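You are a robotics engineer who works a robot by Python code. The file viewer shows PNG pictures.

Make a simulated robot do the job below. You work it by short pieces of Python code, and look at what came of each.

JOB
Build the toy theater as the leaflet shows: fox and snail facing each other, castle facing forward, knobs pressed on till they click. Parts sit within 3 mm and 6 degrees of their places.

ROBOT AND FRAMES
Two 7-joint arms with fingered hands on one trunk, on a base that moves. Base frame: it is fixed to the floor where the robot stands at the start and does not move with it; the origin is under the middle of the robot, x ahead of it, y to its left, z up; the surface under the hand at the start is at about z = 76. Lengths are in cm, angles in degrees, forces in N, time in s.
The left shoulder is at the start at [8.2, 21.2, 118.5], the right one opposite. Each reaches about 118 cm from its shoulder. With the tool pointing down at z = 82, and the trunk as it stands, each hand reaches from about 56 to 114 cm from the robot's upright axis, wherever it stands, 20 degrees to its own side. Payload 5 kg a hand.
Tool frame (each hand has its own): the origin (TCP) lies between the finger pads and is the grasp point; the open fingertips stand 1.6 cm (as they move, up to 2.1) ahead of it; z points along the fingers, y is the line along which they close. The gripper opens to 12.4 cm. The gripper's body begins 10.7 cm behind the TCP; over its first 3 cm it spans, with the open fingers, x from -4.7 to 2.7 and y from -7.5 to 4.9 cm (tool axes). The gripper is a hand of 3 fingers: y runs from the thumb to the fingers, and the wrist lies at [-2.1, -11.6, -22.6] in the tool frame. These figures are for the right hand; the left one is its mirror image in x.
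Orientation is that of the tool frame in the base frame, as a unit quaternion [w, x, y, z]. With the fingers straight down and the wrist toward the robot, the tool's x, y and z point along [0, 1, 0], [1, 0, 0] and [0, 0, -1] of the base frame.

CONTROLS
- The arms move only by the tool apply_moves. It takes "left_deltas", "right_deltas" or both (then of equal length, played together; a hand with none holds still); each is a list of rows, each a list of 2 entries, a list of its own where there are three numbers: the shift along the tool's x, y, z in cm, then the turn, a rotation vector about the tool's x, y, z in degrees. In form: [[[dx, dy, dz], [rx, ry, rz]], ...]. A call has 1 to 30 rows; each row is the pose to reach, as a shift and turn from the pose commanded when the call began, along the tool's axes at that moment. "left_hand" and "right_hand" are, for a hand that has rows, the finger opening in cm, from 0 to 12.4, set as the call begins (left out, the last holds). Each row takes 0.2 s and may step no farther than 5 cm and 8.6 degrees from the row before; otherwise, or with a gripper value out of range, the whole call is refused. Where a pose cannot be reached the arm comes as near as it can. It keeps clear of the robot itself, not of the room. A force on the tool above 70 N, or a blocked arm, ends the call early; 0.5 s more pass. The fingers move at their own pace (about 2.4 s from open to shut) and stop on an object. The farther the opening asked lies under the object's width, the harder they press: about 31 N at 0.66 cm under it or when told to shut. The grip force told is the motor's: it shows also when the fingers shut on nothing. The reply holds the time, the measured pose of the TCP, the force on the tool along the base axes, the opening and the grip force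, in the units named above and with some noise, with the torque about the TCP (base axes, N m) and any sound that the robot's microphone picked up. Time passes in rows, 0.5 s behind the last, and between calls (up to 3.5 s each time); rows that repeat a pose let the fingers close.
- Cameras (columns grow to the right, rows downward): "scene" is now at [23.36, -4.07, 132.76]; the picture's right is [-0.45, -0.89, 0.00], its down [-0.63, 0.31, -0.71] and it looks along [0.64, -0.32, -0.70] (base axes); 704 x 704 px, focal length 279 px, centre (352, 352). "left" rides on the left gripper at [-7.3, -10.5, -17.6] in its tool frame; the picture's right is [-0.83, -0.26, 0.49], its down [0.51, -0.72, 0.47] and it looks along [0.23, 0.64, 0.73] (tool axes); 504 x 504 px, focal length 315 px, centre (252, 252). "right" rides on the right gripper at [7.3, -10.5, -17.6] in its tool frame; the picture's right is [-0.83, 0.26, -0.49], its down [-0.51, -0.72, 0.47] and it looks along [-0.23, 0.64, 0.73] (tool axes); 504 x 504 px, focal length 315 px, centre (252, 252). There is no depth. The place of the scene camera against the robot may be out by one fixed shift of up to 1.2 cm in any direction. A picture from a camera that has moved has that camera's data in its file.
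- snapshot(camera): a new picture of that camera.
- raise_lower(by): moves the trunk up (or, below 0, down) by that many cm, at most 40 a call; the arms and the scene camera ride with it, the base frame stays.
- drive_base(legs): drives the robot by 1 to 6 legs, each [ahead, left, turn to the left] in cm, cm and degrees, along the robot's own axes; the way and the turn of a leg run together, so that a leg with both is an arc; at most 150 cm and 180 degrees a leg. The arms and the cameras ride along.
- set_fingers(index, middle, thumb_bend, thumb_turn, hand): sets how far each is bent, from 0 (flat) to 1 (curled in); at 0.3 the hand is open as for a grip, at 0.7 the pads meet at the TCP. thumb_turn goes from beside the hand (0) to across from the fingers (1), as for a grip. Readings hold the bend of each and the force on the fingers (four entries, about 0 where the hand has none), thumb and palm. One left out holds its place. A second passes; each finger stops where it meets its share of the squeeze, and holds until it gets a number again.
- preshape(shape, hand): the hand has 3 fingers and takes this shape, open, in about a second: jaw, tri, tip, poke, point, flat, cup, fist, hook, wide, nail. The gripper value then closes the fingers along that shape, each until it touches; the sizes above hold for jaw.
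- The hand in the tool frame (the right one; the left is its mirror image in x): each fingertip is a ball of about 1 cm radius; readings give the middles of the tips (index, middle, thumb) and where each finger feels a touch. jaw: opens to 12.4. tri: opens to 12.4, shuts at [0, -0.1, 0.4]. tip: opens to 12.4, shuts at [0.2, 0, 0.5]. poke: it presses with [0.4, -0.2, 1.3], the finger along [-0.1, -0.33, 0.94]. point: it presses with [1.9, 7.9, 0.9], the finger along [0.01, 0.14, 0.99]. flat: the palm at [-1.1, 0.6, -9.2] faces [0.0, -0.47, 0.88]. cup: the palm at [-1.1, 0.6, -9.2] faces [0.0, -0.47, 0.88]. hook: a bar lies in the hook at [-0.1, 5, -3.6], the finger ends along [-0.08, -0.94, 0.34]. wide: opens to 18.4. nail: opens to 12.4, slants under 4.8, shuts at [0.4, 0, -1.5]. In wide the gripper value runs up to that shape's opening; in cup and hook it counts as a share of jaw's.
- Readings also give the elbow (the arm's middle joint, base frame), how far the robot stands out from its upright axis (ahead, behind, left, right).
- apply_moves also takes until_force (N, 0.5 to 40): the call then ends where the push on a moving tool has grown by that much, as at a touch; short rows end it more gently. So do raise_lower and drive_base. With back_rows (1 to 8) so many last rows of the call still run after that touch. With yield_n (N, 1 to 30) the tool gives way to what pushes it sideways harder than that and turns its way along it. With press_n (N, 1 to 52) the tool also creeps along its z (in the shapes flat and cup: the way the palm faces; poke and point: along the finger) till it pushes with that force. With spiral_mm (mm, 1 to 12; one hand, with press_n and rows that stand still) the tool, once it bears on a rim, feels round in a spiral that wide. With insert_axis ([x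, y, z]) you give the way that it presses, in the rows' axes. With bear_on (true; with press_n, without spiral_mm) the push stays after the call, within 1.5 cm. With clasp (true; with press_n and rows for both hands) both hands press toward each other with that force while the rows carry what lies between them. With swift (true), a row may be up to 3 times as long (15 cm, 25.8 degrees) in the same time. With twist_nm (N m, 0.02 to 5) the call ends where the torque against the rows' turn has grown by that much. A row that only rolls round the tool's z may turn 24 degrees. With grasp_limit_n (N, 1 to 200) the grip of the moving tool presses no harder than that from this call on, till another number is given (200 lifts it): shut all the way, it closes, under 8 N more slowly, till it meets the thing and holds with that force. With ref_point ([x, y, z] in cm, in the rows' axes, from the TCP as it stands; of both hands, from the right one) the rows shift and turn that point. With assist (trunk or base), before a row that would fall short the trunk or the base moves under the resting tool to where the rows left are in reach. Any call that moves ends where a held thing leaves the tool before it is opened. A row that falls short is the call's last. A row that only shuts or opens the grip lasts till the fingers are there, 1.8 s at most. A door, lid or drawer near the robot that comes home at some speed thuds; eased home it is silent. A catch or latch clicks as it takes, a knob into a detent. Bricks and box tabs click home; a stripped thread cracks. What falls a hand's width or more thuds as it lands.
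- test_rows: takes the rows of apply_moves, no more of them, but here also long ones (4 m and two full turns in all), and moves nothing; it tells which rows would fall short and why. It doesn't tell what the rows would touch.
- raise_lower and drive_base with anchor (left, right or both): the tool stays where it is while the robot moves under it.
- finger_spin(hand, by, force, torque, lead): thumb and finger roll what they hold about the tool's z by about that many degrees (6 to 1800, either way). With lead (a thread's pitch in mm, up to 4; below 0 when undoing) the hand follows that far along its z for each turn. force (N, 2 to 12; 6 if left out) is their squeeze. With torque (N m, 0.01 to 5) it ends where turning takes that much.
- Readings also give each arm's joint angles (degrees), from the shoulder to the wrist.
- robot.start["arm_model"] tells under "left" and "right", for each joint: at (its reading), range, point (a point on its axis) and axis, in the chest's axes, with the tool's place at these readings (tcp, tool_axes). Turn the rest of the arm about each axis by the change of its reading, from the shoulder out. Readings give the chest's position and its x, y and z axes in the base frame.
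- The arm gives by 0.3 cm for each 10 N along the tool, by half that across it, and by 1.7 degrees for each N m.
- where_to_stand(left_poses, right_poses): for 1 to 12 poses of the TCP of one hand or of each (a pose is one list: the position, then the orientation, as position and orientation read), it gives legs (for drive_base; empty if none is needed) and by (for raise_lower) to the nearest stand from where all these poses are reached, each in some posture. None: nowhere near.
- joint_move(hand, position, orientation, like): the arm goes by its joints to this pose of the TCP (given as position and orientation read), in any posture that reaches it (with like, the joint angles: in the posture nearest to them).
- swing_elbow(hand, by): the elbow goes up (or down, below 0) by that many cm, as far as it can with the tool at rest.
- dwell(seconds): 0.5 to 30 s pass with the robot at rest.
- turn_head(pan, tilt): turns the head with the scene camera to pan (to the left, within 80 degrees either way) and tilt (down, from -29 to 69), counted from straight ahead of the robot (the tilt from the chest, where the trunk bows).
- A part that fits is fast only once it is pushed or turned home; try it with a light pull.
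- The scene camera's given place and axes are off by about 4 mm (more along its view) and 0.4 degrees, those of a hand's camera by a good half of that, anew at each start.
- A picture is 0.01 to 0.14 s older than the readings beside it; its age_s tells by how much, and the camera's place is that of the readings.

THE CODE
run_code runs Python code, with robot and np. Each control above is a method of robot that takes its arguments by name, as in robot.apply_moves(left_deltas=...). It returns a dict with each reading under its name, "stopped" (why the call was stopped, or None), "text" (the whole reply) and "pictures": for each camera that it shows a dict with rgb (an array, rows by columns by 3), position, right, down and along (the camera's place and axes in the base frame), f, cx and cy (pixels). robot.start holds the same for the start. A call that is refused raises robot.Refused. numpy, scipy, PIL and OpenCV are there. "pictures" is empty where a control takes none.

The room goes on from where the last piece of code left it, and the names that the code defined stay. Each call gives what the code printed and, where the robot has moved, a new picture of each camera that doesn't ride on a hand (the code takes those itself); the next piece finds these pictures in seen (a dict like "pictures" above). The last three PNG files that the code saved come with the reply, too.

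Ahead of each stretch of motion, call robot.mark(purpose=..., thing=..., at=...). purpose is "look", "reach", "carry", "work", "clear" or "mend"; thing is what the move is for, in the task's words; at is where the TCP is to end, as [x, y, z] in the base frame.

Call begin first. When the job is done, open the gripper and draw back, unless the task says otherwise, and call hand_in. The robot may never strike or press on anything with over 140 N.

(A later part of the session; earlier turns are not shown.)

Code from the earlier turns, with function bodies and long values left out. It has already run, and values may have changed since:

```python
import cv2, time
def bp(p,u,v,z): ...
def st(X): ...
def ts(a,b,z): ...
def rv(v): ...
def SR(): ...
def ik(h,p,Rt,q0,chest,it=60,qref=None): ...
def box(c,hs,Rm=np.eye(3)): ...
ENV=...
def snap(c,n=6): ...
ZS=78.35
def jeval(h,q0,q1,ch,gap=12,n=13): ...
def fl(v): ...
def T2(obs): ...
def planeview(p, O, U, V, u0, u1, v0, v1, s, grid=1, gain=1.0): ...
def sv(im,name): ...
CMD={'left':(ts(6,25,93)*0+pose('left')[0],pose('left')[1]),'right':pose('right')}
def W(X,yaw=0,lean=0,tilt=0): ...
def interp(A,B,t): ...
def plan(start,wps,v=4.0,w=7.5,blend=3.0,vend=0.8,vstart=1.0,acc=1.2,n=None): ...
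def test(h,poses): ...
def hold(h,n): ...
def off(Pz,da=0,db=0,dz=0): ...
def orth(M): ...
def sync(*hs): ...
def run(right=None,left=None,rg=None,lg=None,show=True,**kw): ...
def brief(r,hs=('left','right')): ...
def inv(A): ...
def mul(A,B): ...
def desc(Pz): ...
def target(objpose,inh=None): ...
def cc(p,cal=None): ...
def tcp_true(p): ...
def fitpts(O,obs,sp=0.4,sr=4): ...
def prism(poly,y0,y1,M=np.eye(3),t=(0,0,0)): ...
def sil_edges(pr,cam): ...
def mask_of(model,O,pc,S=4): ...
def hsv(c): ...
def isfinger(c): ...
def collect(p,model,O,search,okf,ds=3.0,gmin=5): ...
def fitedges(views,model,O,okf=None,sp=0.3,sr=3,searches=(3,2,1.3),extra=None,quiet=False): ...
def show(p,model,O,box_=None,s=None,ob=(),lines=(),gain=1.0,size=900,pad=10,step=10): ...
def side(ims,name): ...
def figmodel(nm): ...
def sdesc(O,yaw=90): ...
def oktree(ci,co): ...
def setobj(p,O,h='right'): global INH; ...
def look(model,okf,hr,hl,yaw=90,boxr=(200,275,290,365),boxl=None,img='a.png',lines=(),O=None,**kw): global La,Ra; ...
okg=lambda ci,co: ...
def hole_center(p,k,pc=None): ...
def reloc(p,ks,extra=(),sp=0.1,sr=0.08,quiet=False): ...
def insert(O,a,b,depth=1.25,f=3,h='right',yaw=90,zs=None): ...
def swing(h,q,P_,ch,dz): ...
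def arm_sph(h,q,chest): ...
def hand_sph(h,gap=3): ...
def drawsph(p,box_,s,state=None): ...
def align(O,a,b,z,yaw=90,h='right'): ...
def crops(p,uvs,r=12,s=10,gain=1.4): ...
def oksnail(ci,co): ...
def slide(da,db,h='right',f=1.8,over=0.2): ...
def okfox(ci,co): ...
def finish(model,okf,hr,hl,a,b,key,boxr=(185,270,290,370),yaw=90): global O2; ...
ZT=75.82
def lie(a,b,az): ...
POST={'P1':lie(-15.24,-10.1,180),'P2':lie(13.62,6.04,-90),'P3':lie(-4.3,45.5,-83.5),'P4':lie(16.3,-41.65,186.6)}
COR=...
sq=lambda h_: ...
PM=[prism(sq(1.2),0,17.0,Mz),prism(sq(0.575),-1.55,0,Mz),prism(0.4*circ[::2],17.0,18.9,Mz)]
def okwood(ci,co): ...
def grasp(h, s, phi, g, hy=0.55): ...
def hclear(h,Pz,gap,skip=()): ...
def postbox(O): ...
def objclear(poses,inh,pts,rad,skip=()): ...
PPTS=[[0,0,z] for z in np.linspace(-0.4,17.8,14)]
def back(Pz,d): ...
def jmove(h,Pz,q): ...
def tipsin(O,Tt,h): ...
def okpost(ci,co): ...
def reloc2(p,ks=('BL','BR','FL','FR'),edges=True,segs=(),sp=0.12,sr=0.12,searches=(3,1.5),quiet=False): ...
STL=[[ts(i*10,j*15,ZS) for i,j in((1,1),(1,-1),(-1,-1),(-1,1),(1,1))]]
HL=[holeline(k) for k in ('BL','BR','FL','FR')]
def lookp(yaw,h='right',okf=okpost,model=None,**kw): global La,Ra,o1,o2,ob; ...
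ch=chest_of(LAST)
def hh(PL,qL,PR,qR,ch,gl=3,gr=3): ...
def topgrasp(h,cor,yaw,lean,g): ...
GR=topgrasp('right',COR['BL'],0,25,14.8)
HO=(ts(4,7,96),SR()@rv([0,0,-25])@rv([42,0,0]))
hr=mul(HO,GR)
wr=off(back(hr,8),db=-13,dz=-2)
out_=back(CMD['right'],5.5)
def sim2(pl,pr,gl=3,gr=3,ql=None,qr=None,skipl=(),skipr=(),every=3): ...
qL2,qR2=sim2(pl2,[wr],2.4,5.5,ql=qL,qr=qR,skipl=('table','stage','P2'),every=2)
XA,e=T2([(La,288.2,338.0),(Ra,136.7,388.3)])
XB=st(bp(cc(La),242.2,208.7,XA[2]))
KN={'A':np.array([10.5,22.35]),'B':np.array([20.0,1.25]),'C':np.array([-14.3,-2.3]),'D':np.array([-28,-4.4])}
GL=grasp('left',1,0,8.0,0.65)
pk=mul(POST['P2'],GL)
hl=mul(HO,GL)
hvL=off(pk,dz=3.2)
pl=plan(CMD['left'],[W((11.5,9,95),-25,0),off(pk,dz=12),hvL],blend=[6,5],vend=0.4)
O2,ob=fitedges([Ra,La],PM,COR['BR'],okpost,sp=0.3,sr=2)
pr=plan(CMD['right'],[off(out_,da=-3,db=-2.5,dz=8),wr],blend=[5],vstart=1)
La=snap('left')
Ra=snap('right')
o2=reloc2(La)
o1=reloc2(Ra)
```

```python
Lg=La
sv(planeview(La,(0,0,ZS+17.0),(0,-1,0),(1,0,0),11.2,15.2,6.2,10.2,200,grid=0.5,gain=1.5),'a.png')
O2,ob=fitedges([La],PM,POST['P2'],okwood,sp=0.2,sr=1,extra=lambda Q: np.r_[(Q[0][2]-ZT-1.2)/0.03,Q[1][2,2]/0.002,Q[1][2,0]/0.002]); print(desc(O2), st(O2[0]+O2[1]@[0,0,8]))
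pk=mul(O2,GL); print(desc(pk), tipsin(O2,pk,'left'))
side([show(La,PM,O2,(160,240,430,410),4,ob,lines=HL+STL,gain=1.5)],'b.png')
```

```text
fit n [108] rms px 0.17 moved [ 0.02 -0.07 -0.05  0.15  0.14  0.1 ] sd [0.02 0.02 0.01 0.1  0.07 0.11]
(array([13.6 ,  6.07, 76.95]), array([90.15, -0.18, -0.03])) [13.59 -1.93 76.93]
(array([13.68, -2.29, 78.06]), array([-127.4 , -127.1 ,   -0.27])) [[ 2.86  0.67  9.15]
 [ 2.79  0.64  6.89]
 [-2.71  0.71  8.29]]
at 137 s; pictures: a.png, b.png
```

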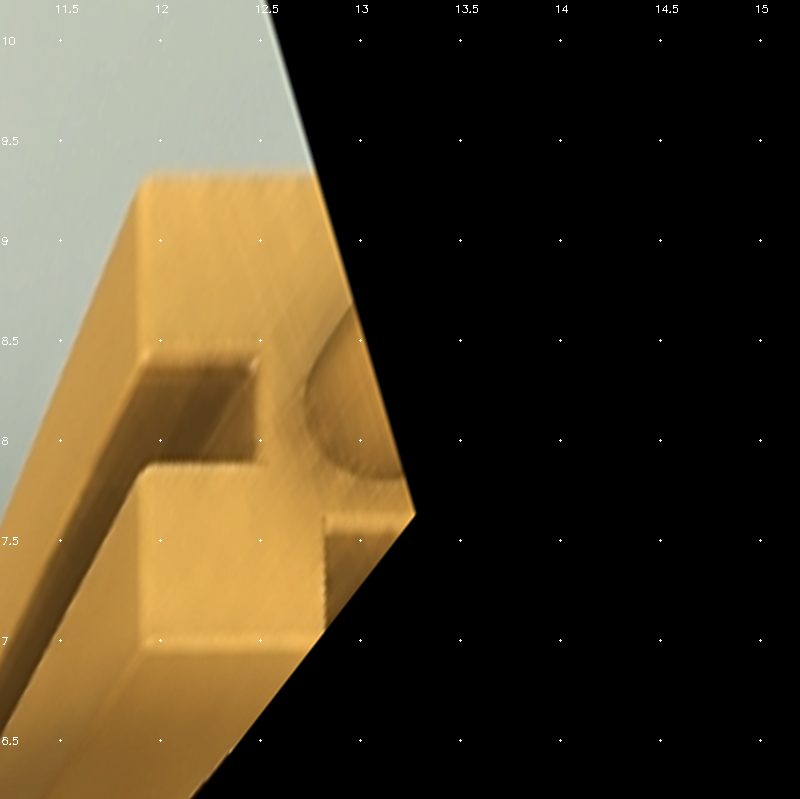

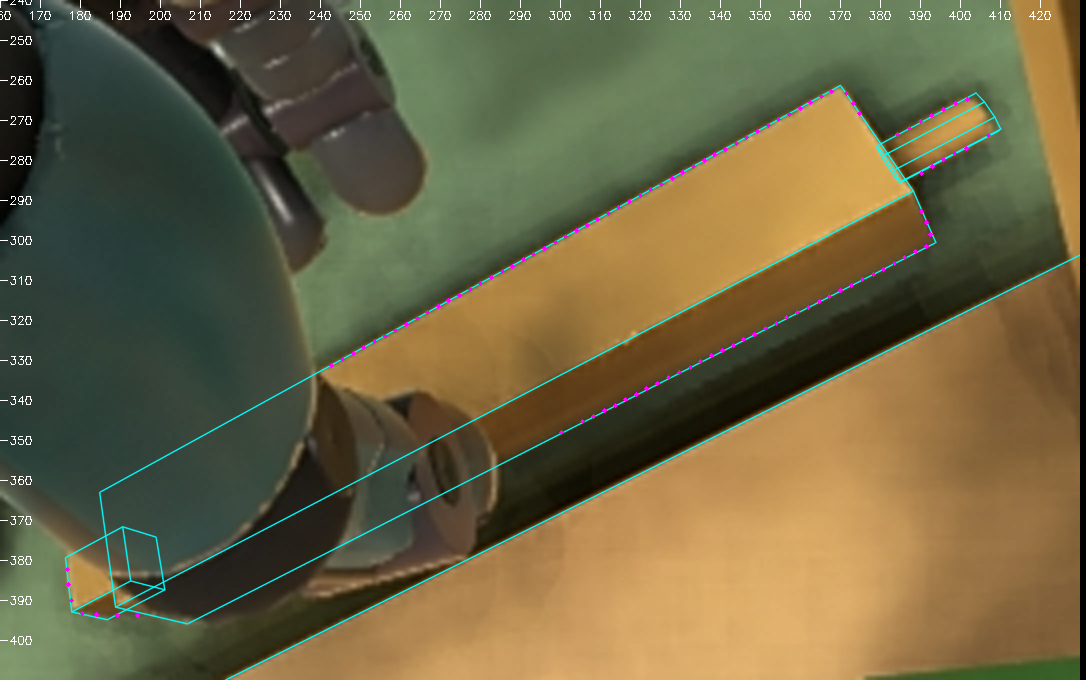

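```python
POST['P2']=(np.r_[O2[0][:2],ZT+1.17],O2[1])
pk=off(mul(POST['P2'],GL),da=0.1,dz=0.05); print(desc(pk))
CMD['left']=tcp_true(La); print(desc(CMD['left']))
ps=plan(CMD['left'],[off(pk,dz=2),pk],v=0.6,blend=0.5,vend=0.2,vstart=0.5)
r=run(left=ps,lg=3.0,until_force=3)
La=snap('left');o2=reloc2(La)
O2,ob=fitedges([La],PM,POST['P2'],okwood,sp=0.2,sr=1,extra=lambda Q: np.r_[(Q[0][2]-ZT-1.17)/0.03,Q[1][2,2]/0.002,Q[1][2,0]/0.002]); print(desc(O2)); print(tipsin(O2,tcp_true(La),'left'))
side([show(La,PM,O2,(130,200,460,410),3,ob,lines=HL+STL,gain=1.5)],'b.png')
```

```text
(array([13.78, -2.29, 78.15]), array([-127.4 , -127.1 ,   -0.27]))
(array([13.73, -2.2 , 81.41]), array([127.69, 126.83,  -0.3 ]))
left at [13.71 -2.48 78.69] err [-0.08 -0.18  0.55] rot [0.08 0.13 0.27]
t 138.9 stopped: stopped in row 6 (left hand): the force on the tool changed by as much as was asked; the commanded pose now lies on the row's line, as far along as the tool got
  * stopped in row 6 (left hand) the force on the tool changed by as much as was asked; the commanded pose now lies on the row's line, as far along as the tool got
  left F [3.62 0.44 0.3 ] T [0.01 0.02 0.  ] gap 2.78 grip 0.1 [0.0, 0.0, 0.0, 0.0, 2.8, 0.0] tips [[-0.74, 2.4, 0.5], [1.45, 2.35, 0.48], [0.0, -2.45, 0.44]] touch [None, None, [-0.03, -3.87, -0.14]]
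     q [92.7, 12.1, -115.9, 62.4, 49.2, -44.2, 80.2] [(-0.0, 'P2'), (5.0, 'leaflet')]
reloc2 left n 16 holes 6 [0.05 0.04 0.08] [ 0.02 -0.02  0.03] rms 0.14
fit n [104] rms px 0.2 moved [ 0.26 -0.04  0.01  0.01 -0.03 -0.03] sd [0.01 0.02 0.01 0.1  0.07 0.11]
(array([13.86,  6.06, 76.95]), array([90.16, -0.18, -0.07]))
[[ 2.33  1.35  9.22]
 [ 2.27  1.37  7.03]
 [-2.53  1.42  8.5 ]]
at 139 s; pictures: scene, b.png
```

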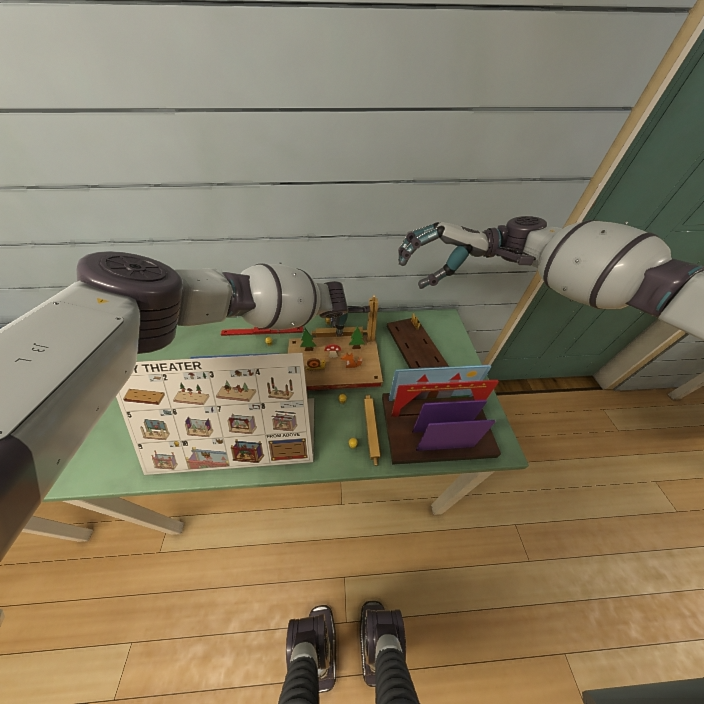

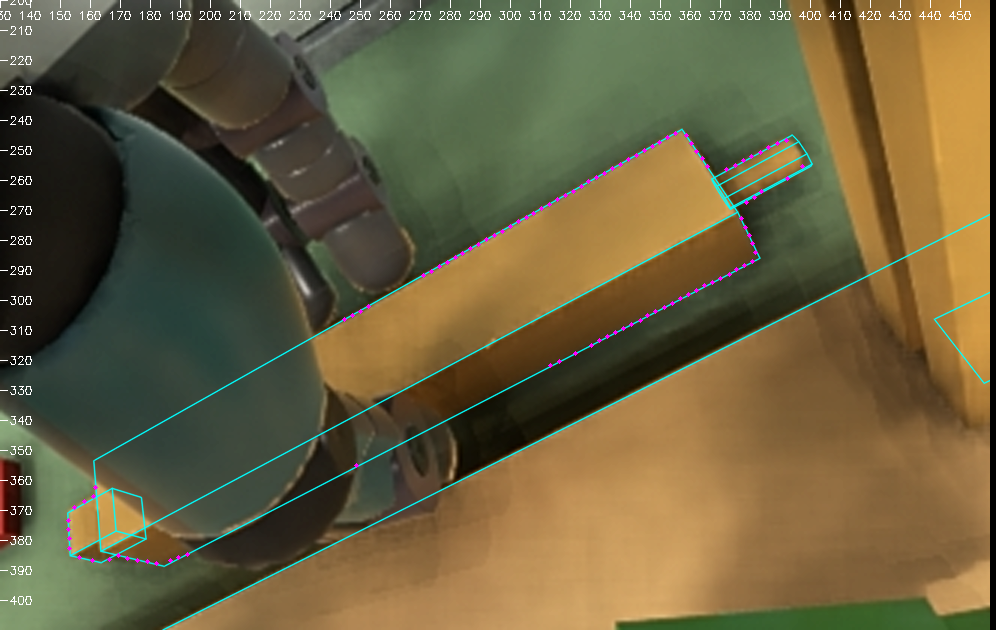

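```python
print(SR().T@Ra['adj'][:3]); Rb=snap('right'); reloc2(Rb)
print('pix diff',np.abs(Rb['rgb'][390:504,60:200].astype(float)-Ra['rgb'][390:504,60:200]).mean())
pcs=cv2.phaseCorrelate(Ra['rgb'][385:504,70:200].astype(np.float32).mean(2),Rb['rgb'][385:504,70:200].astype(np.float32).mean(2)); print(pcs)
sync('left'); A=CMD['left']
r=run(left=[off(A,0.25,0.03,-0.05),off(A,0.42,0.08,-0.3),off(A,0.52,0.1,-0.55),off(A,0.56,0.1,-0.7)],until_force=4)
La=snap('left');o2=reloc2(La)
O2,ob=fitedges([La],PM,off(O2,da=0.2),okwood,sp=0.3,sr=2,extra=lambda Q: np.r_[(Q[0][2]-ZT-1.17)/0.03,Q[1][2,2]/0.002,Q[1][2,0]/0.002]); print(desc(O2)); print(tipsin(O2,tcp_true(La),'left'))
side([show(La,PM,O2,(130,200,460,410),3,ob,lines=HL+STL,gain=1.5)],'b.png')
```

```text
[-0.03 -0.06 -0.09]
reloc2 right n 55 holes 16 [-0.02 -0.08 -0.07] [-0.11  0.02  0.04] rms 0.15
pix diff 2.147827903091061
((0.381379992839058, -0.021868164576368088), 0.9938311449686686)
left at [14.29 -2.31 78.04] err [0.02 0.07 0.05] rot [-0.02  0.29 -0.04]
t 140.3 stopped: None
  left F [1.96 0.05 1.1 ] T [-0.    0.05  0.01] gap 3.03 grip 0.1 [0.1, 0.0, 0.0, 0.0, 2.2, 0.1] tips [[-0.74, 2.4, 0.5], [1.45, 2.35, 0.48], [0.08, -2.84, 0.35]] touch [None, None, [0.01, -4.11, -0.71]]
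     q [91.9, 11.5, -115.6, 60.1, 50.0, -43.3, 78.6] [(-0.6, 'P2'), (4.8, 'leaflet')]
reloc2 left n 8 holes 4 [0.02 0.03 0.05] [ 0.01 -0.01  0.01] rms 0.16
fit n [108] rms px 0.19 moved [-0.1   0.01  0.04 -0.05 -0.12 -0.02] sd [0.01 0.01 0.01 0.1  0.07 0.11]
(array([13.96,  6.03, 76.95]), array([90.11, -0.26, -0.19]))
[[ 2.8   0.64  9.02]
 [ 2.73  0.66  6.83]
 [-2.45  0.82  8.24]]
at 140 s; pictures: scene, b.png
```

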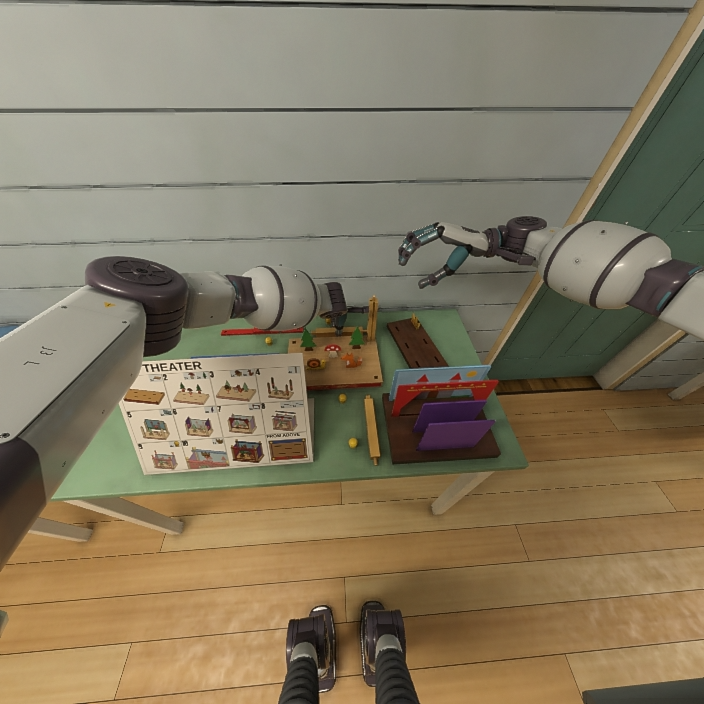

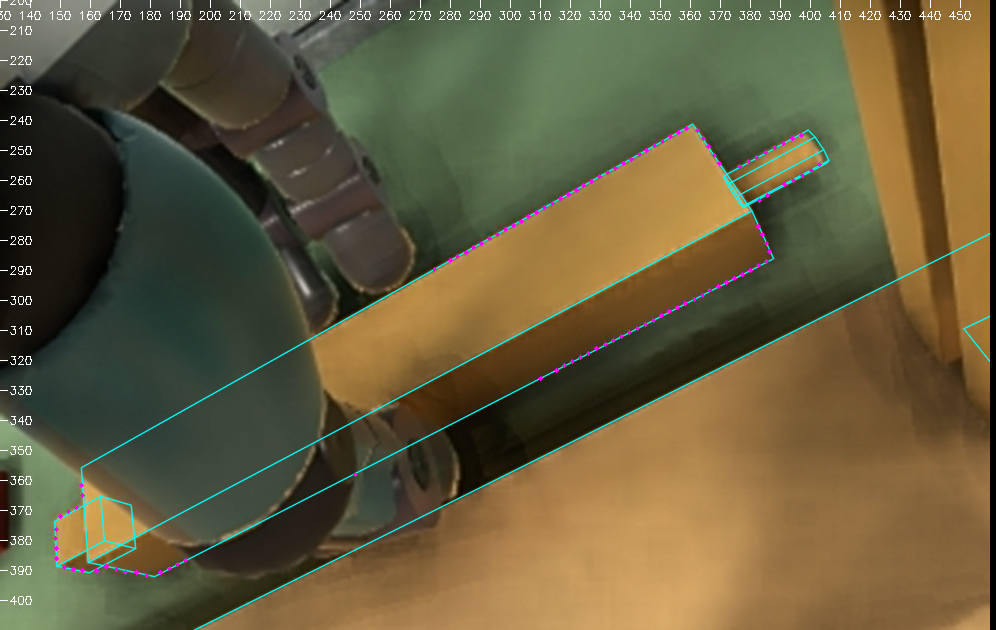

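```python
r=run(left=hold('left',4),lg=0,grasp_limit_n=15)
La=snap('left');o2=reloc2(La)
O2,ob=fitedges([La],PM,off(O2,da=0.2),okwood,sp=0.3,sr=2); print(desc(O2)); print(tipsin(O2,tcp_true(La),'left'))
side([show(La,PM,O2,(130,200,460,410),3,ob,lines=HL+STL,gain=1.5)],'b.png')
```

```text
left at [14.3  -2.19 77.89] err [ 0.01  0.12 -0.15] rot [ 0.15 -0.24 -0.02]
t 141.9 stopped: None
  left F [0.12 0.27 0.25] T [ 0.01 -0.02 -0.03] gap 1.65 grip 14.9 [9.0, 6.1, 0.1, 0.1, 15.1, 0.0] tips [[-0.76, 1.85, 0.51], [1.58, 1.77, 0.45], [0.04, -1.98, 0.42]] touch [[-0.78, 1.2, 0.45], [1.65, 1.12, 0.51], [0.0, -1.19, 0.34]]
     q [91.9, 11.5, -115.7, 60.2, 49.6, -43.3, 78.9] [(-1.3, 'P2'), (4.7, 'leaflet')]
reloc2 left n 10 holes 3 [0.06 0.01 0.07] [ 0.01 -0.03  0.03] rms 0.09
fit n [109] rms px 0.19 moved [-0.07 -0.05 -0.12  0.11  2.6   0.14] sd [0.01 0.02 0.01 0.32 0.2  0.84]
(array([14.1 ,  6.15, 76.9 ]), array([90.21,  1.68,  1.97]))
[[ 1.75  0.57  9.15]
 [ 1.77  0.64  6.81]
 [-2.04  0.68  8.2 ]]
at 142 s; pictures: scene, b.png
```

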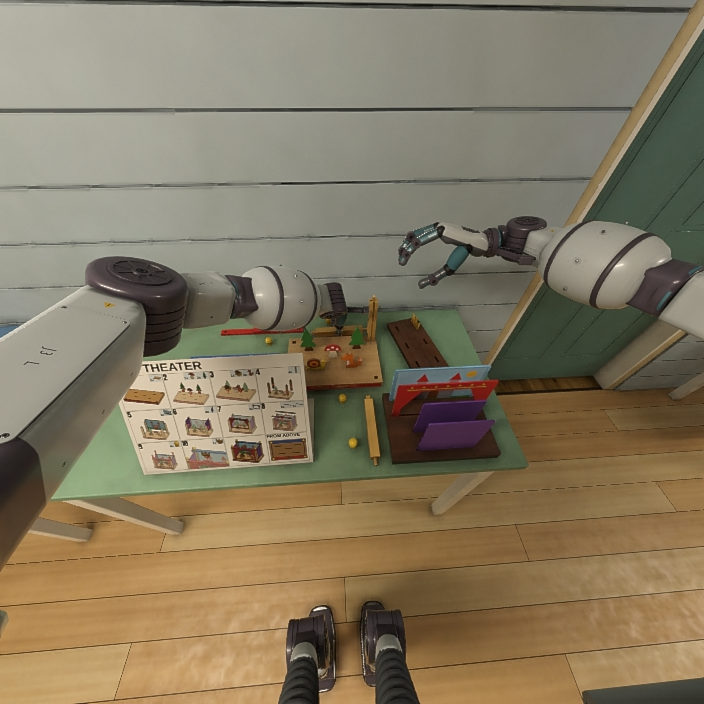

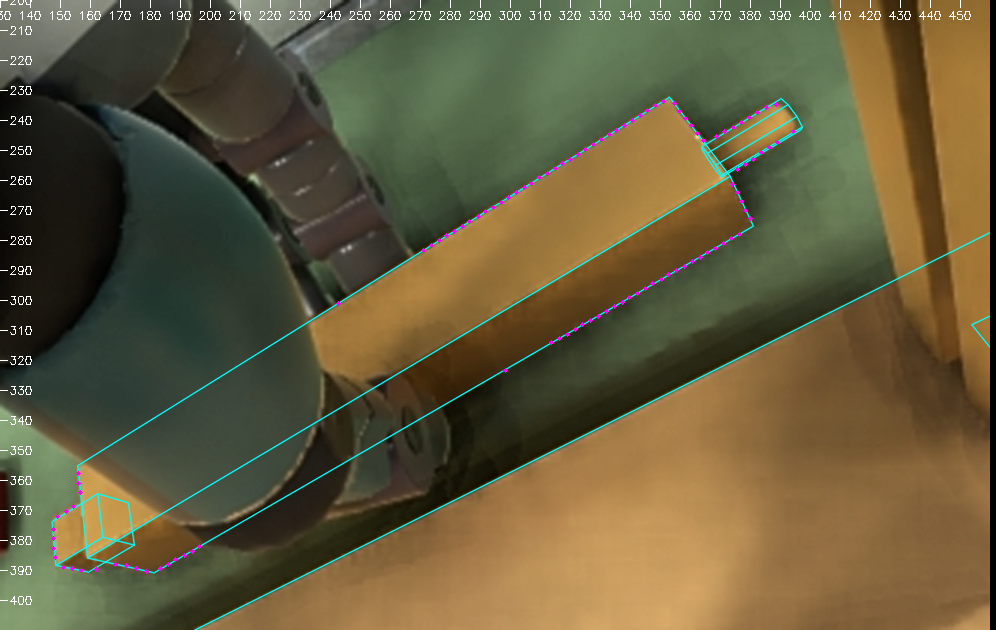

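```python
INL=mul(inv(tcp_true(La)),O2); sync('left','right'); ENV.pop('P2')
HO=(ts(4,8,96),SR()@rv([0,0,-25])@rv([42,0,0])); hl=mul(HO,inv(INL)); hr=mul(HO,GR)
pre=(hr[0]+HO[1][:,2]*5.0,hr[1])
A=CMD['left']; m1=off(A,da=0.5,db=1.5,dz=7); m2=(ts(12,5,96),interp(A,hl,0.4)[1])
pl=plan(A,[off(A,da=0.2,dz=2),m1,m2,hl],blend=[1,4,5],vend=0.5)
pr=plan(CMD['right'],[pre],v=2,vend=0.4); pr=hold('right',max(0,len(pl)+2-len(pr)))+pr
qL,qR=sim2(pl,pr,2.4,5.5,skipl=('table','stage','kB'),every=2); print(objclear(pl[1:],INL,PPTS,1.7,skip=('table','stage')))
# post against right hand
for i in range(0,len(pr),2):
    O=mul(pl[min(i,len(pl)-1)],INL); X=O[0]+np.array(PPTS+[[0,0,18.5]])@O[1].T; H=hand_sph('right',5.5); Hx=H[:,:3]@pr[i][1].T+pr[i][0]
    print(i,round((np.linalg.norm(X[:,None]-Hx[None],axis=2)-H[:,3]).min(),1),end=' | ')
test('left',pl)
```

```text
0 L [14. -2. 79.] [  93.   12. -115.   62.   50.  -44.   78.] (2.0, 'pBR') R [  0. -21. 111.] [ 87.  54. -84.  75. -12.  63. 102.] (15.0, 'pBR') hh 13.9
2 L [15. -0. 85.] [  98.   17. -114.   68.   54.  -45.   76.] (6.0, 'wall') R [  0. -21. 111.] [ 87.  54. -84.  75. -12.  63. 102.] (15.0, 'pBR') hh 10.8
4 L [13.  3. 92.] [ 101.   27. -111.   77.   66.  -37.   64.] (6.1, 'tl') R [  0. -21. 111.] [ 87.  54. -84.  75. -12.  63. 102.] (15.0, 'pBR') hh 15.6
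6 L [10.  5. 97.] [ 101.   36. -107.   81.   87.  -30.   43.] (7.4, 'tl') R [ -0. -18. 111.] [ 87.  53. -84.  78. -12.  59. 102.] (13.6, 'pBR') hh 19.6
8 L [  6.   4. 100.] [ 95.  41. -97.  84. 107. -30.  22.] (9.4, 'tl') R [ -1. -14. 111.] [ 87.  51. -84.  81. -13.  55. 103.] (13.0, 'pBR') hh 17.4
10 L [  3.   4. 102.] [ 89.  44. -89.  86. 119. -33.   9.] (10.3, 'leaflet') R [ -1. -10. 111.] [ 88.  50. -85.  83. -13.  50. 104.] (13.2, 'pBR') hh 12.4
12 L [  2.   4. 103.] [ 86.  45. -85.  86. 123. -35.   4.] (9.3, 'leaflet') R [ -2.  -6. 111.] [ 88.  48. -85.  86. -14.  47. 105.] (14.0, 'pBR') hh 9.1
14 L [  2.   4. 103.] [ 86.  45. -85.  86. 123. -35.   4.] (9.3, 'leaflet') R [ -2.  -4. 111.] [ 88.  47. -85.  87. -14.  44. 105.] (14.8, 'pBR') hh 8.2
rows 15 min hh 8.2 L (2.0, 'pBR') R (13.0, 'pBR') err 0.01
(3.2, 'kB', 0)
0 34.5 | 2 30.2 | 4 23.4 | 6 15.9 | 8 9.3 | 10 5.0 | 12 2.9 | 14 2.9 | test: every row is in reach
at 142 s; pictures: scene
```

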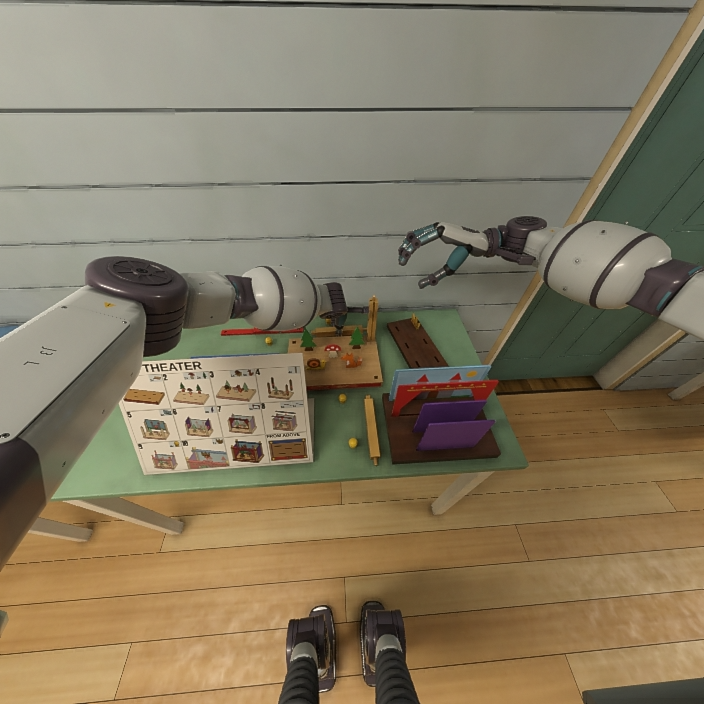

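```python
robot.mark(purpose='carry',thing='post',at=fl(hl[0]))
r=run(left=pl,right=pr)
La=snap('left');Ra=snap('right');o2=reloc2(La);o1=reloc2(Ra)
O=mul(tcp_true(La),INL)
O2,ob=fitedges([La,Ra],PM,O,okpost,sp=0.3,sr=3,searches=(5,3,1.5)); print(desc(O2),desc(HO)); print(tipsin(O2,tcp_true(La),'left'));print(tipsin(O2,tcp_true(Ra),'right'))
side([show(La,PM,O2,(0,0,504,504),2,ob+o2,lines=HL+STL,step=50)],'a.png')
side([show(Ra,PM,O2,(100,200,400,504),3,ob+o1,lines=HL+STL,step=50)],'b.png')
```

```text
right at [ -1.83  -4.35 111.32] err [ 0.02 -0.1   0.1 ] rot [ 0.05  0.06 -0.07]
left at [  1.72   3.88 102.94] err [-0.22  0.16  0.03] rot [ 0.11 -0.37 -0.23]
t 145.4 stopped: None
  right F [-0.6  -0.07  0.4 ] T [ 0.   -0.01  0.07] gap 5.43 grip 0.0 [0.0, 0.0, 0.0, 0.0, 0.0, 0.1] tips [[0.73, 3.7, 0.47], [-1.59, 3.67, 0.55], [-0.05, -3.71, 0.3]] touch None
     q [87.1, 46.9, -84.3, 86.7, -14.5, 44.5, 105.4] [(14.9, 'pBR'), (20.2, 'sky')]
  left F [-0.32  0.01 -0.7 ] T [-0.03 -0.02 -0.04] gap 1.53 grip 15.1 [8.7, 6.7, 0.1, 0.0, 15.4, 0.1] tips [[-0.77, 1.79, 0.51], [1.58, 1.77, 0.45], [0.12, -2.07, 0.38]] touch [[-0.83, 1.01, 0.57], [1.63, 1.17, 0.53], [0.12, -1.33, 0.37]]
     q [85.3, 44.8, -83.7, 86.4, 122.0, -35.4, 4.7] [(11.4, 'tl'), (9.1, 'leaflet')]
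reloc2 left n 57 holes 19 [ 0.08 -0.01 -0.03] [ 0.   -0.04 -0.02] rms 0.13
reloc2 right n 34 holes 12 [-0.07 -0.11 -0.01] [-0.09  0.03  0.03] rms 0.14
fit n [131, 22] rms px 0.27 moved [ 0.12 -0.15 -0.03 -1.22 -1.43  2.06] sd [0.01 0.02 0.01 0.08 0.05 0.32]
(array([ 4.01,  8.02, 95.9 ]), array([ 39.79, -11.42, -22.61])) (array([ 4.,  8., 96.]), array([ 41.32,  -9.16, -23.86]))
[[ 1.83  0.47  9.16]
 [ 1.84  0.58  6.81]
 [-2.01  0.77  8.22]]
[[-0.16  3.4  20.62]
 [ 1.87  3.31 19.5 ]
 [ 0.33 -4.03 20.31]]
at 145 s; pictures: scene, a.png, b.png
```

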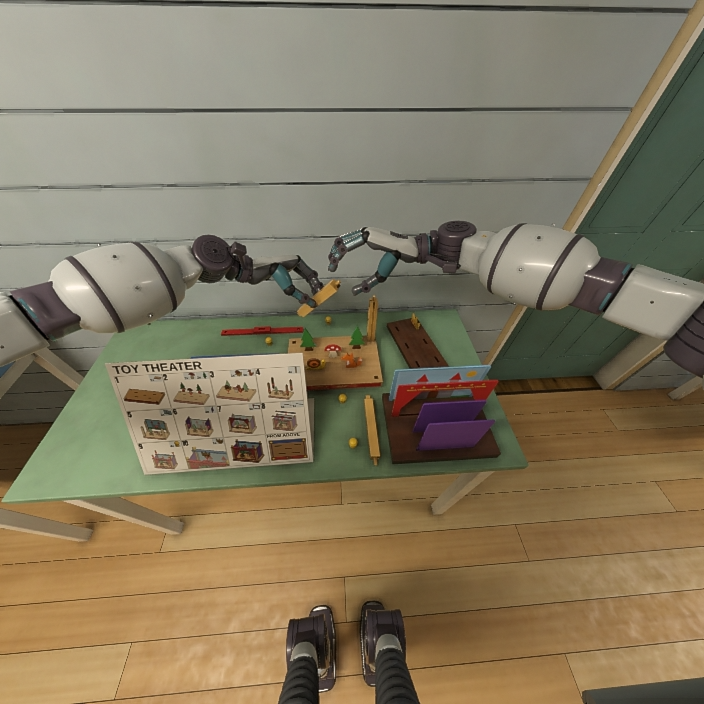

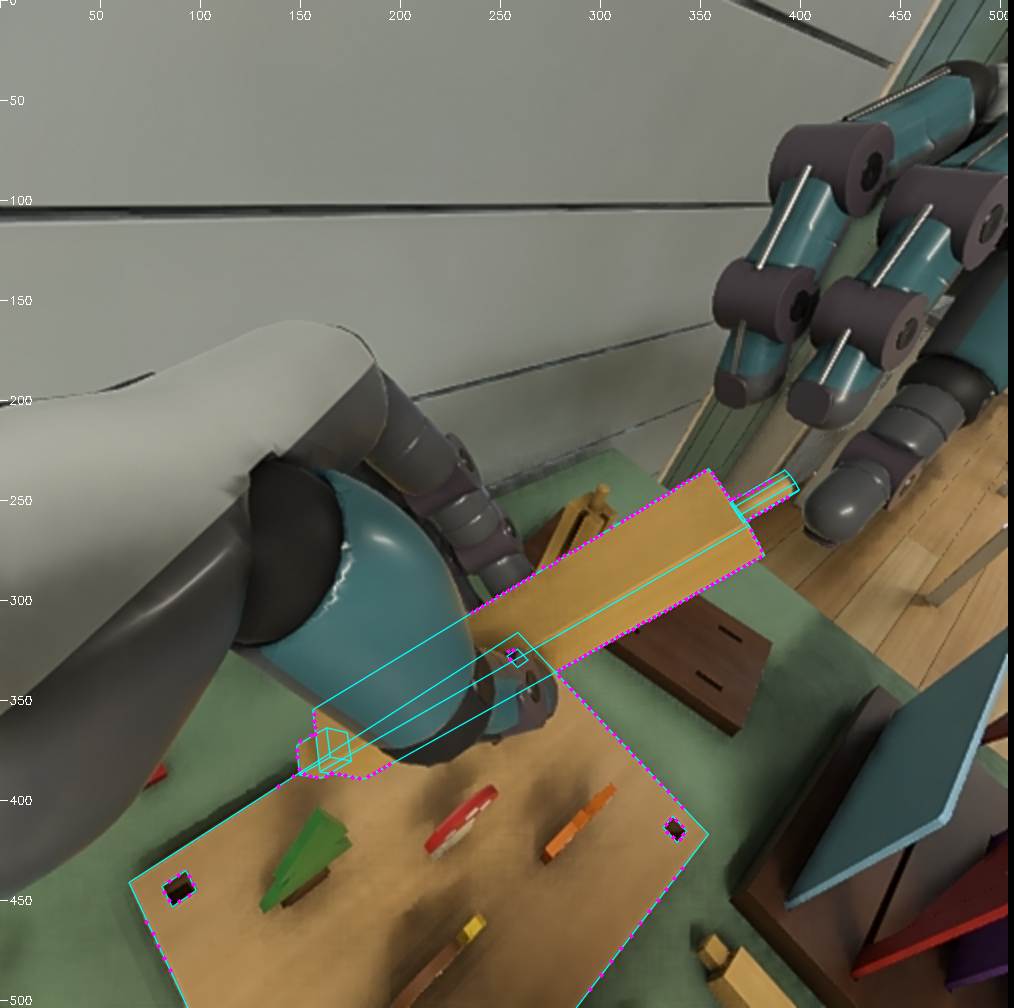

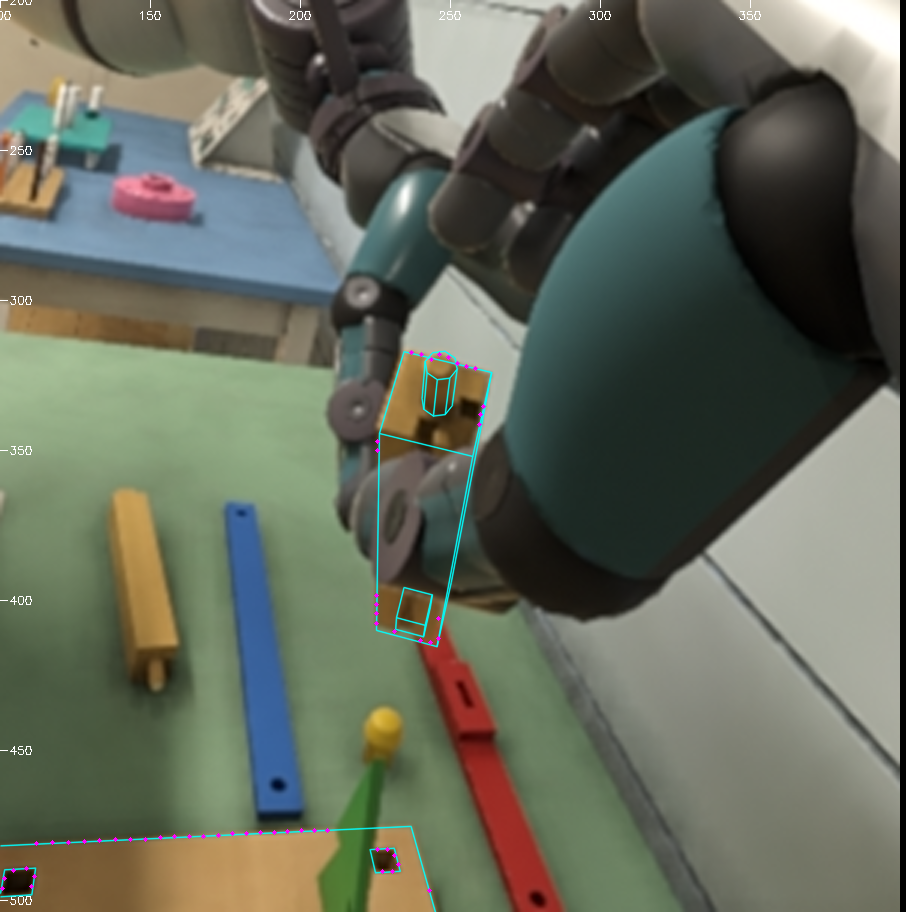

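```python
GR2=(GR[0]+GR[1]@[0,0.1,0],GR[1])
hr=mul(O2,GR2); CMD['right']=tcp_true(Ra)
robot.mark(purpose='reach',thing='post',at=fl(hr[0]))
r=run(right=plan(CMD['right'],[(hr[0]+O2[1][:,2]*3.2,hr[1]),hr],v=1.2,blend=1,vend=0.25,vstart=0.6),rg=3.8)
La=snap('left');Ra=snap('right');o2=reloc2(La);o1=reloc2(Ra)
O2,ob=fitedges([La,Ra],PM,O2,okpost,sp=0.2,sr=1,searches=(2,1.5)); print(desc(O2)); print(tipsin(O2,tcp_true(Ra),'right'))
side([show(La,PM,O2,(220,130,460,370),3,ob+o2,step=50),show(Ra,PM,O2,(180,220,350,450),3,ob+o1,step=50,gain=1.3)],'b.png')
```

```text
right at [ -0.6   -0.6  107.39] err [ 0.17  0.14 -0.23] rot [ 0.08 -0.03  0.26]
t 147.1 stopped: None
  right F [-0.78 -0.54  0.2 ] T [ 0.    0.   -0.01] gap 3.69 grip 0.1 [0.0, 0.0, 0.0, 0.1, 0.1, 0.1] tips [[0.89, 2.9, 0.52], [-1.59, 2.8, 0.43], [0.11, -2.98, 0.46]] touch None
     q [85.8, 42.2, -85.2, 83.4, -16.8, 42.8, 102.8] [(13.3, 'pBR'), (15.5, 'pBR')]
reloc2 left n 60 holes 19 [ 0.06 -0.01 -0.02] [-0.   -0.05 -0.02] rms 0.13
reloc2 right n 36 holes 13 [-0.07 -0.11 -0.01] [-0.08  0.02  0.03] rms 0.12
fit n [107, 21] rms px 0.29 moved [ 0.05  0.22 -0.01  1.36 -0.32 -0.81] sd [0.01 0.02 0.01 0.1  0.06 0.36]
(array([ 4.12,  8.16, 96.04]), array([ 41.17, -11.74, -23.39]))
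[[-1.12  3.08 15.  ]
 [ 1.16  3.   14.01]
 [-0.28 -2.79 14.85]]
at 147 s; pictures: scene, b.png
```

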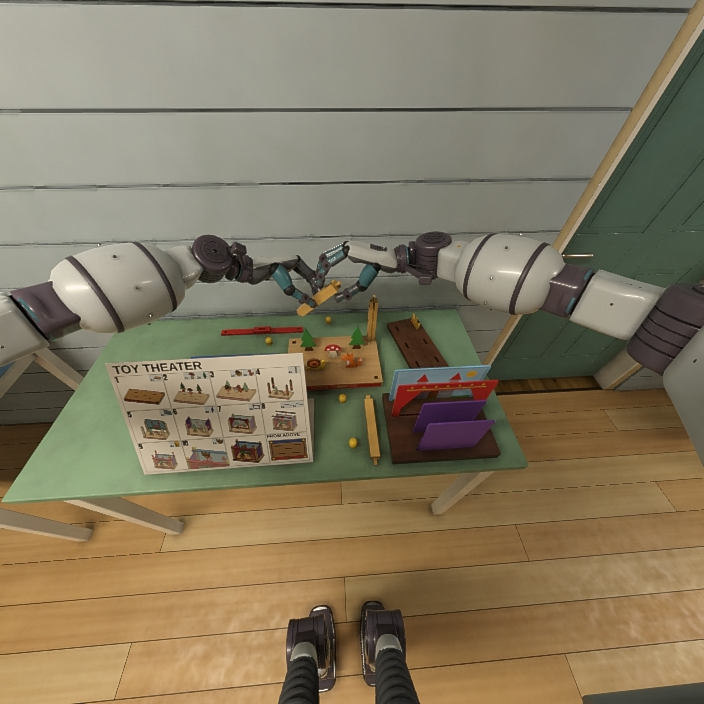

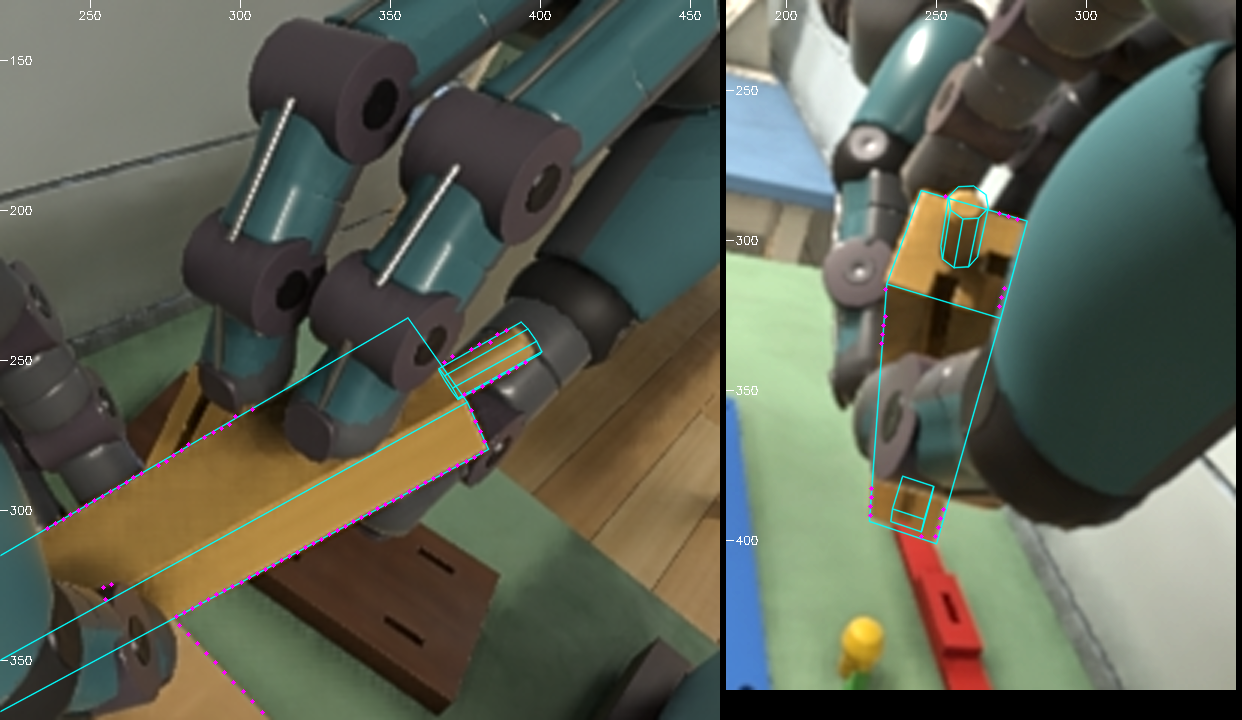

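```python
r=run(right=hold('right',4),rg=0,grasp_limit_n=13); brief(r,('left',))
La=snap('left');Ra=snap('right');o2=reloc2(La);o1=reloc2(Ra)
O2,ob=fitedges([La,Ra],PM,O2,okpost,sp=0.2,sr=1,searches=(3,2,1.5)); print(desc(O2)); print(tipsin(O2,tcp_true(Ra),'right'))
side([show(La,PM,O2,(220,130,460,370),3,ob+o2,step=50),show(Ra,PM,O2,(180,220,350,450),3,ob+o1,step=50,gain=1.3)],'b.png')
```

```text
right at [ -0.61  -0.63 107.42] err [-0.01 -0.03  0.03] rot [ 0.04 -0.05 -0.03]
t 148.8 stopped: None
  right F [-0.02 -0.01 -0.03] T [ 0.04  0.01 -0.01] gap 1.74 grip 13.2 [8.7, 4.3, 0.0, 0.1, 12.8, 0.0] tips [[0.86, 1.85, 0.53], [-1.61, 1.81, 0.48], [0.03, -2.09, 0.32]] touch [[0.86, 1.1, 0.5], [-1.56, 0.96, 0.44], [0.01, -1.35, 0.48]]
     q [85.7, 42.2, -85.2, 83.5, -16.8, 42.8, 102.7] [(13.4, 'pBR'), (15.4, 'pBR')]
t 148.8 stopped: None
  left F [ 0.25 -0.14 -0.45] T [-0.02 -0.02  0.  ] gap 1.64 grip 14.9 [8.8, 7.1, 0.0, 0.0, 15.7, 0.0] tips [[-0.77, 1.79, 0.51], [1.57, 1.89, 0.49], [0.07, -2.06, 0.44]] touch [[-0.77, 1.12, 0.5], [1.5, 1.1, 0.53], [0.04, -1.29, 0.41]]
     q [85.2, 44.8, -83.7, 86.4, 122.0, -35.3, 4.7] [(11.3, 'tl'), (9.0, 'leaflet')]
reloc2 left n 58 holes 19 [ 0.07 -0.01 -0.03] [ 0.   -0.04 -0.02] rms 0.13
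reloc2 right n 36 holes 13 [-0.07 -0.12 -0.  ] [-0.07  0.04  0.01] rms 0.13
fit n [108, 31] rms px 0.3 moved [-0.01 -0.08  0.04 -0.64  0.02  0.56] sd [0.01 0.02 0.01 0.11 0.06 0.39]
(array([ 4.08,  8.08, 96.02]), array([ 40.47, -11.78, -22.89]))
[[-1.03  1.95 15.04]
 [ 1.22  1.92 14.03]
 [-0.16 -1.98 14.92]]
at 149 s; pictures: scene, b.png
```

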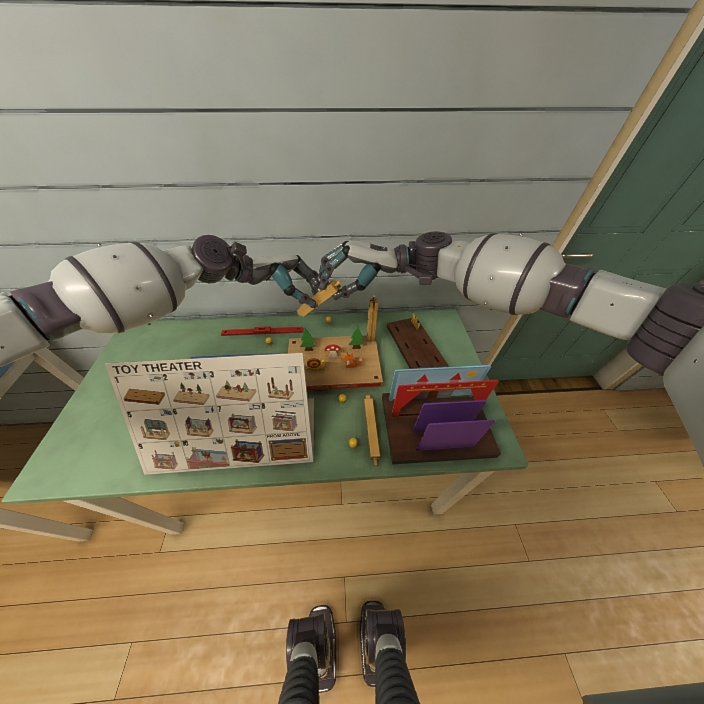

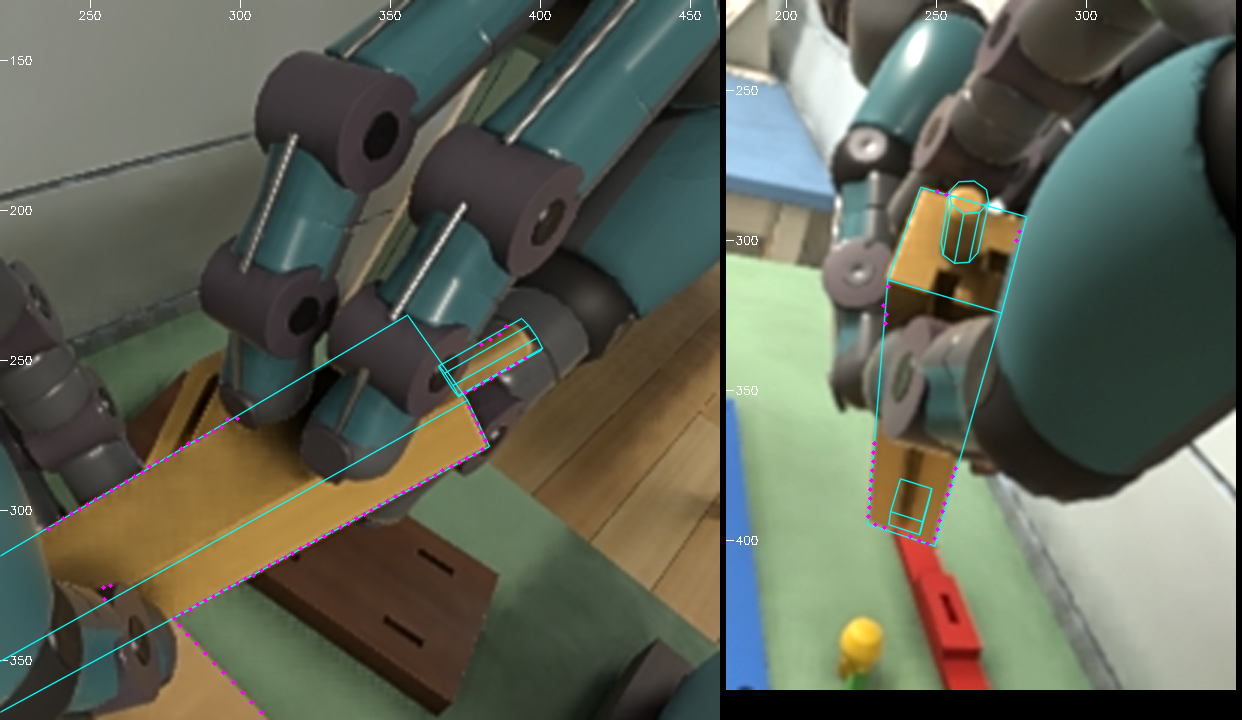

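```python
INH=mul(inv(tcp_true(Ra)),O2); sync('left','right')
A=CMD['left']; vwL=W((5,30,97),-65,0)
pl=hold('left',3)+plan(A,[back(A,6),(ts(4,20,104),interp(A,vwL,0.5)[1]),vwL],blend=[3,6],vstart=0.5)
hv=target(off(COR['BL'],dz=2.6))
pr=hold('right',7)+plan(CMD['right'],[off(hv,dz=11),hv],blend=[5],vend=0.3)
qL,qR=sim2(pl,pr,5.5,2.4,every=2); print(objclear(pr,INH,PPTS,1.7,skip=('stage',)))
for i in range(0,len(pr),2):
    O=mul(pr[i],INH); X=O[0]+np.array(PPTS)@O[1].T; H=hand_sph('left',5.5); P_=pl[min(i,len(pl)-1)]; Hx=H[:,:3]@P_[1].T+P_[0]
    print(i,round((np.linalg.norm(X[:,None]-Hx[None],axis=2)-H[:,3]).min(),1),end=' | ')
test('left',pl);test('right',pr)
G3=grasp('left',-1,20,12); pk3=mul(POST['P3'],G3); print(desc(pk3))
for dz in (8,14,20,26):
    q1,e=ik('left',*off(pk3,dz=dz),np.array([102,19,-135,57,-64,93,46.]),ch); print(dz,np.round(q1),round(e,2),jeval('left',qL,q1,ch,gap=5))
```

```text
0 L [  2.   4. 103.] [ 85.  45. -84.  86. 122. -35.   5.] (9.1, 'leaflet') R [ -1.  -1. 107.] [ 86.  42. -85.  83. -17.  43. 103.] (13.3, 'pBR') hh 3.7
2 L [  2.   4. 103.] [ 85.  45. -84.  86. 122. -35.   5.] (9.1, 'leaflet') R [ -1.  -1. 107.] [ 86.  42. -85.  83. -17.  43. 103.] (13.3, 'pBR') hh 3.7
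4 L [  3.   6. 105.] [ 86.  46. -82.  85. 124. -38.   4.] (10.7, 'leaflet') R [ -1.  -1. 107.] [ 86.  42. -85.  83. -17.  43. 103.] (13.3, 'pBR') hh 3.5
6 L [  4.  12. 106.] [ 88.  48. -80.  82. 124. -46.  -6.] (12.9, 'leaflet') R [ -1.  -1. 107.] [ 86.  42. -85.  83. -17.  43. 103.] (13.3, 'pBR') hh 7.3
8 L [  4.  17. 105.] [ 88.  49. -80.  79. 121. -53. -19.] (13.8, 'leaflet') R [  0.   1. 107.] [ 89.  42. -89.  86. -18.  34. 110.] (13.9, 'pBR') hh 10.5
10 L [  4.  23. 102.] [ 89.  50. -80.  78. 117. -56. -32.] (13.9, 'leaflet') R [  2.   3. 107.] [  97.   41. -100.   91.  -20.   18.  125.] (15.5, 'pBR') hh 12.1
12 L [ 5. 27. 99.] [ 88.  51. -81.  77. 113. -57. -43.] (13.0, 'leaflet') R [  4.   6. 107.] [ 111.   35. -118.   94.  -17.    2.  142.] (16.2, 'tl') hh 13.1
14 L [ 5. 29. 97.] [ 88.  52. -82.  77. 110. -56. -49.] (12.4, 'leaflet') R [  5.   9. 107.] [ 125.   23. -135.   94.   -4.   -8.  154.] (15.0, 'wall') hh 12.9
16 L [ 5. 30. 97.] [ 87.  52. -82.  77. 109. -56. -51.] (12.2, 'leaflet') R [  7.  11. 107.] [ 133.    9. -146.   91.   23.  -10.  153.] (13.3, 'wall') hh 11.5
18 L [ 5. 30. 97.] [ 87.  52. -82.  77. 109. -56. -51.] (12.2, 'leaflet') R [  8.  13. 103.] [ 129.    4. -146.   86.   56.  -15.  130.] (12.2, 'wall') hh 9.6
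20 L [ 5. 30. 97.] [ 87.  52. -82.  77. 109. -56. -51.] (12.2, 'leaflet') R [ 8. 13. 98.] [ 123.    5. -143.   84.   50.  -17.  131.] (8.4, 'tl') hh 9.0
22 L [ 5. 30. 97.] [ 87.  52. -82.  77. 109. -56. -51.] (12.2, 'leaflet') R [ 8. 13. 96.] [ 121.    6. -142.   83.   47.  -18.  131.] (6.6, 'tl') hh 9.2
rows 23 min hh 3.4 L (9.1, 'leaflet') R (6.6, 'tl') err 0.01
(2.8, 'tl', 18)
0 2.7 | 2 2.7 | 4 4.1 | 6 7.3 | 8 9.1 | 10 11.1 | 12 12.2 | 14 12.7 | 16 11.7 | 18 10.4 | 20 10.4 | 22 10.4 | test: every row is in reach
test: every row is in reach
(array([-3.14, 33.7 , 78.14]), array([-124.11,  109.3 ,   21.88]))
8 [ 102.   24. -132.   56.  -60.   96.   37.] 0.0 (np.float64(83.4), np.float64(21.8), (-2.5, 'wall'))
14 [ 108.   26. -132.   61.  -59.   99.   39.] 0.0 (np.float64(89.2), np.float64(19.1), (-2.7, 'wall'))
20 [ 113.   28. -131.   65.  -58.  102.   40.] 0.0 (np.float64(94.9), np.float64(19.3), (-2.9, 'wall'))
26 [ 118.   29. -131.   67.  -56.  105.   41.] 0.01 (np.float64(97.1), np.float64(28.6), (-3.2, 'wall'))
at 149 s; pictures: scene
```

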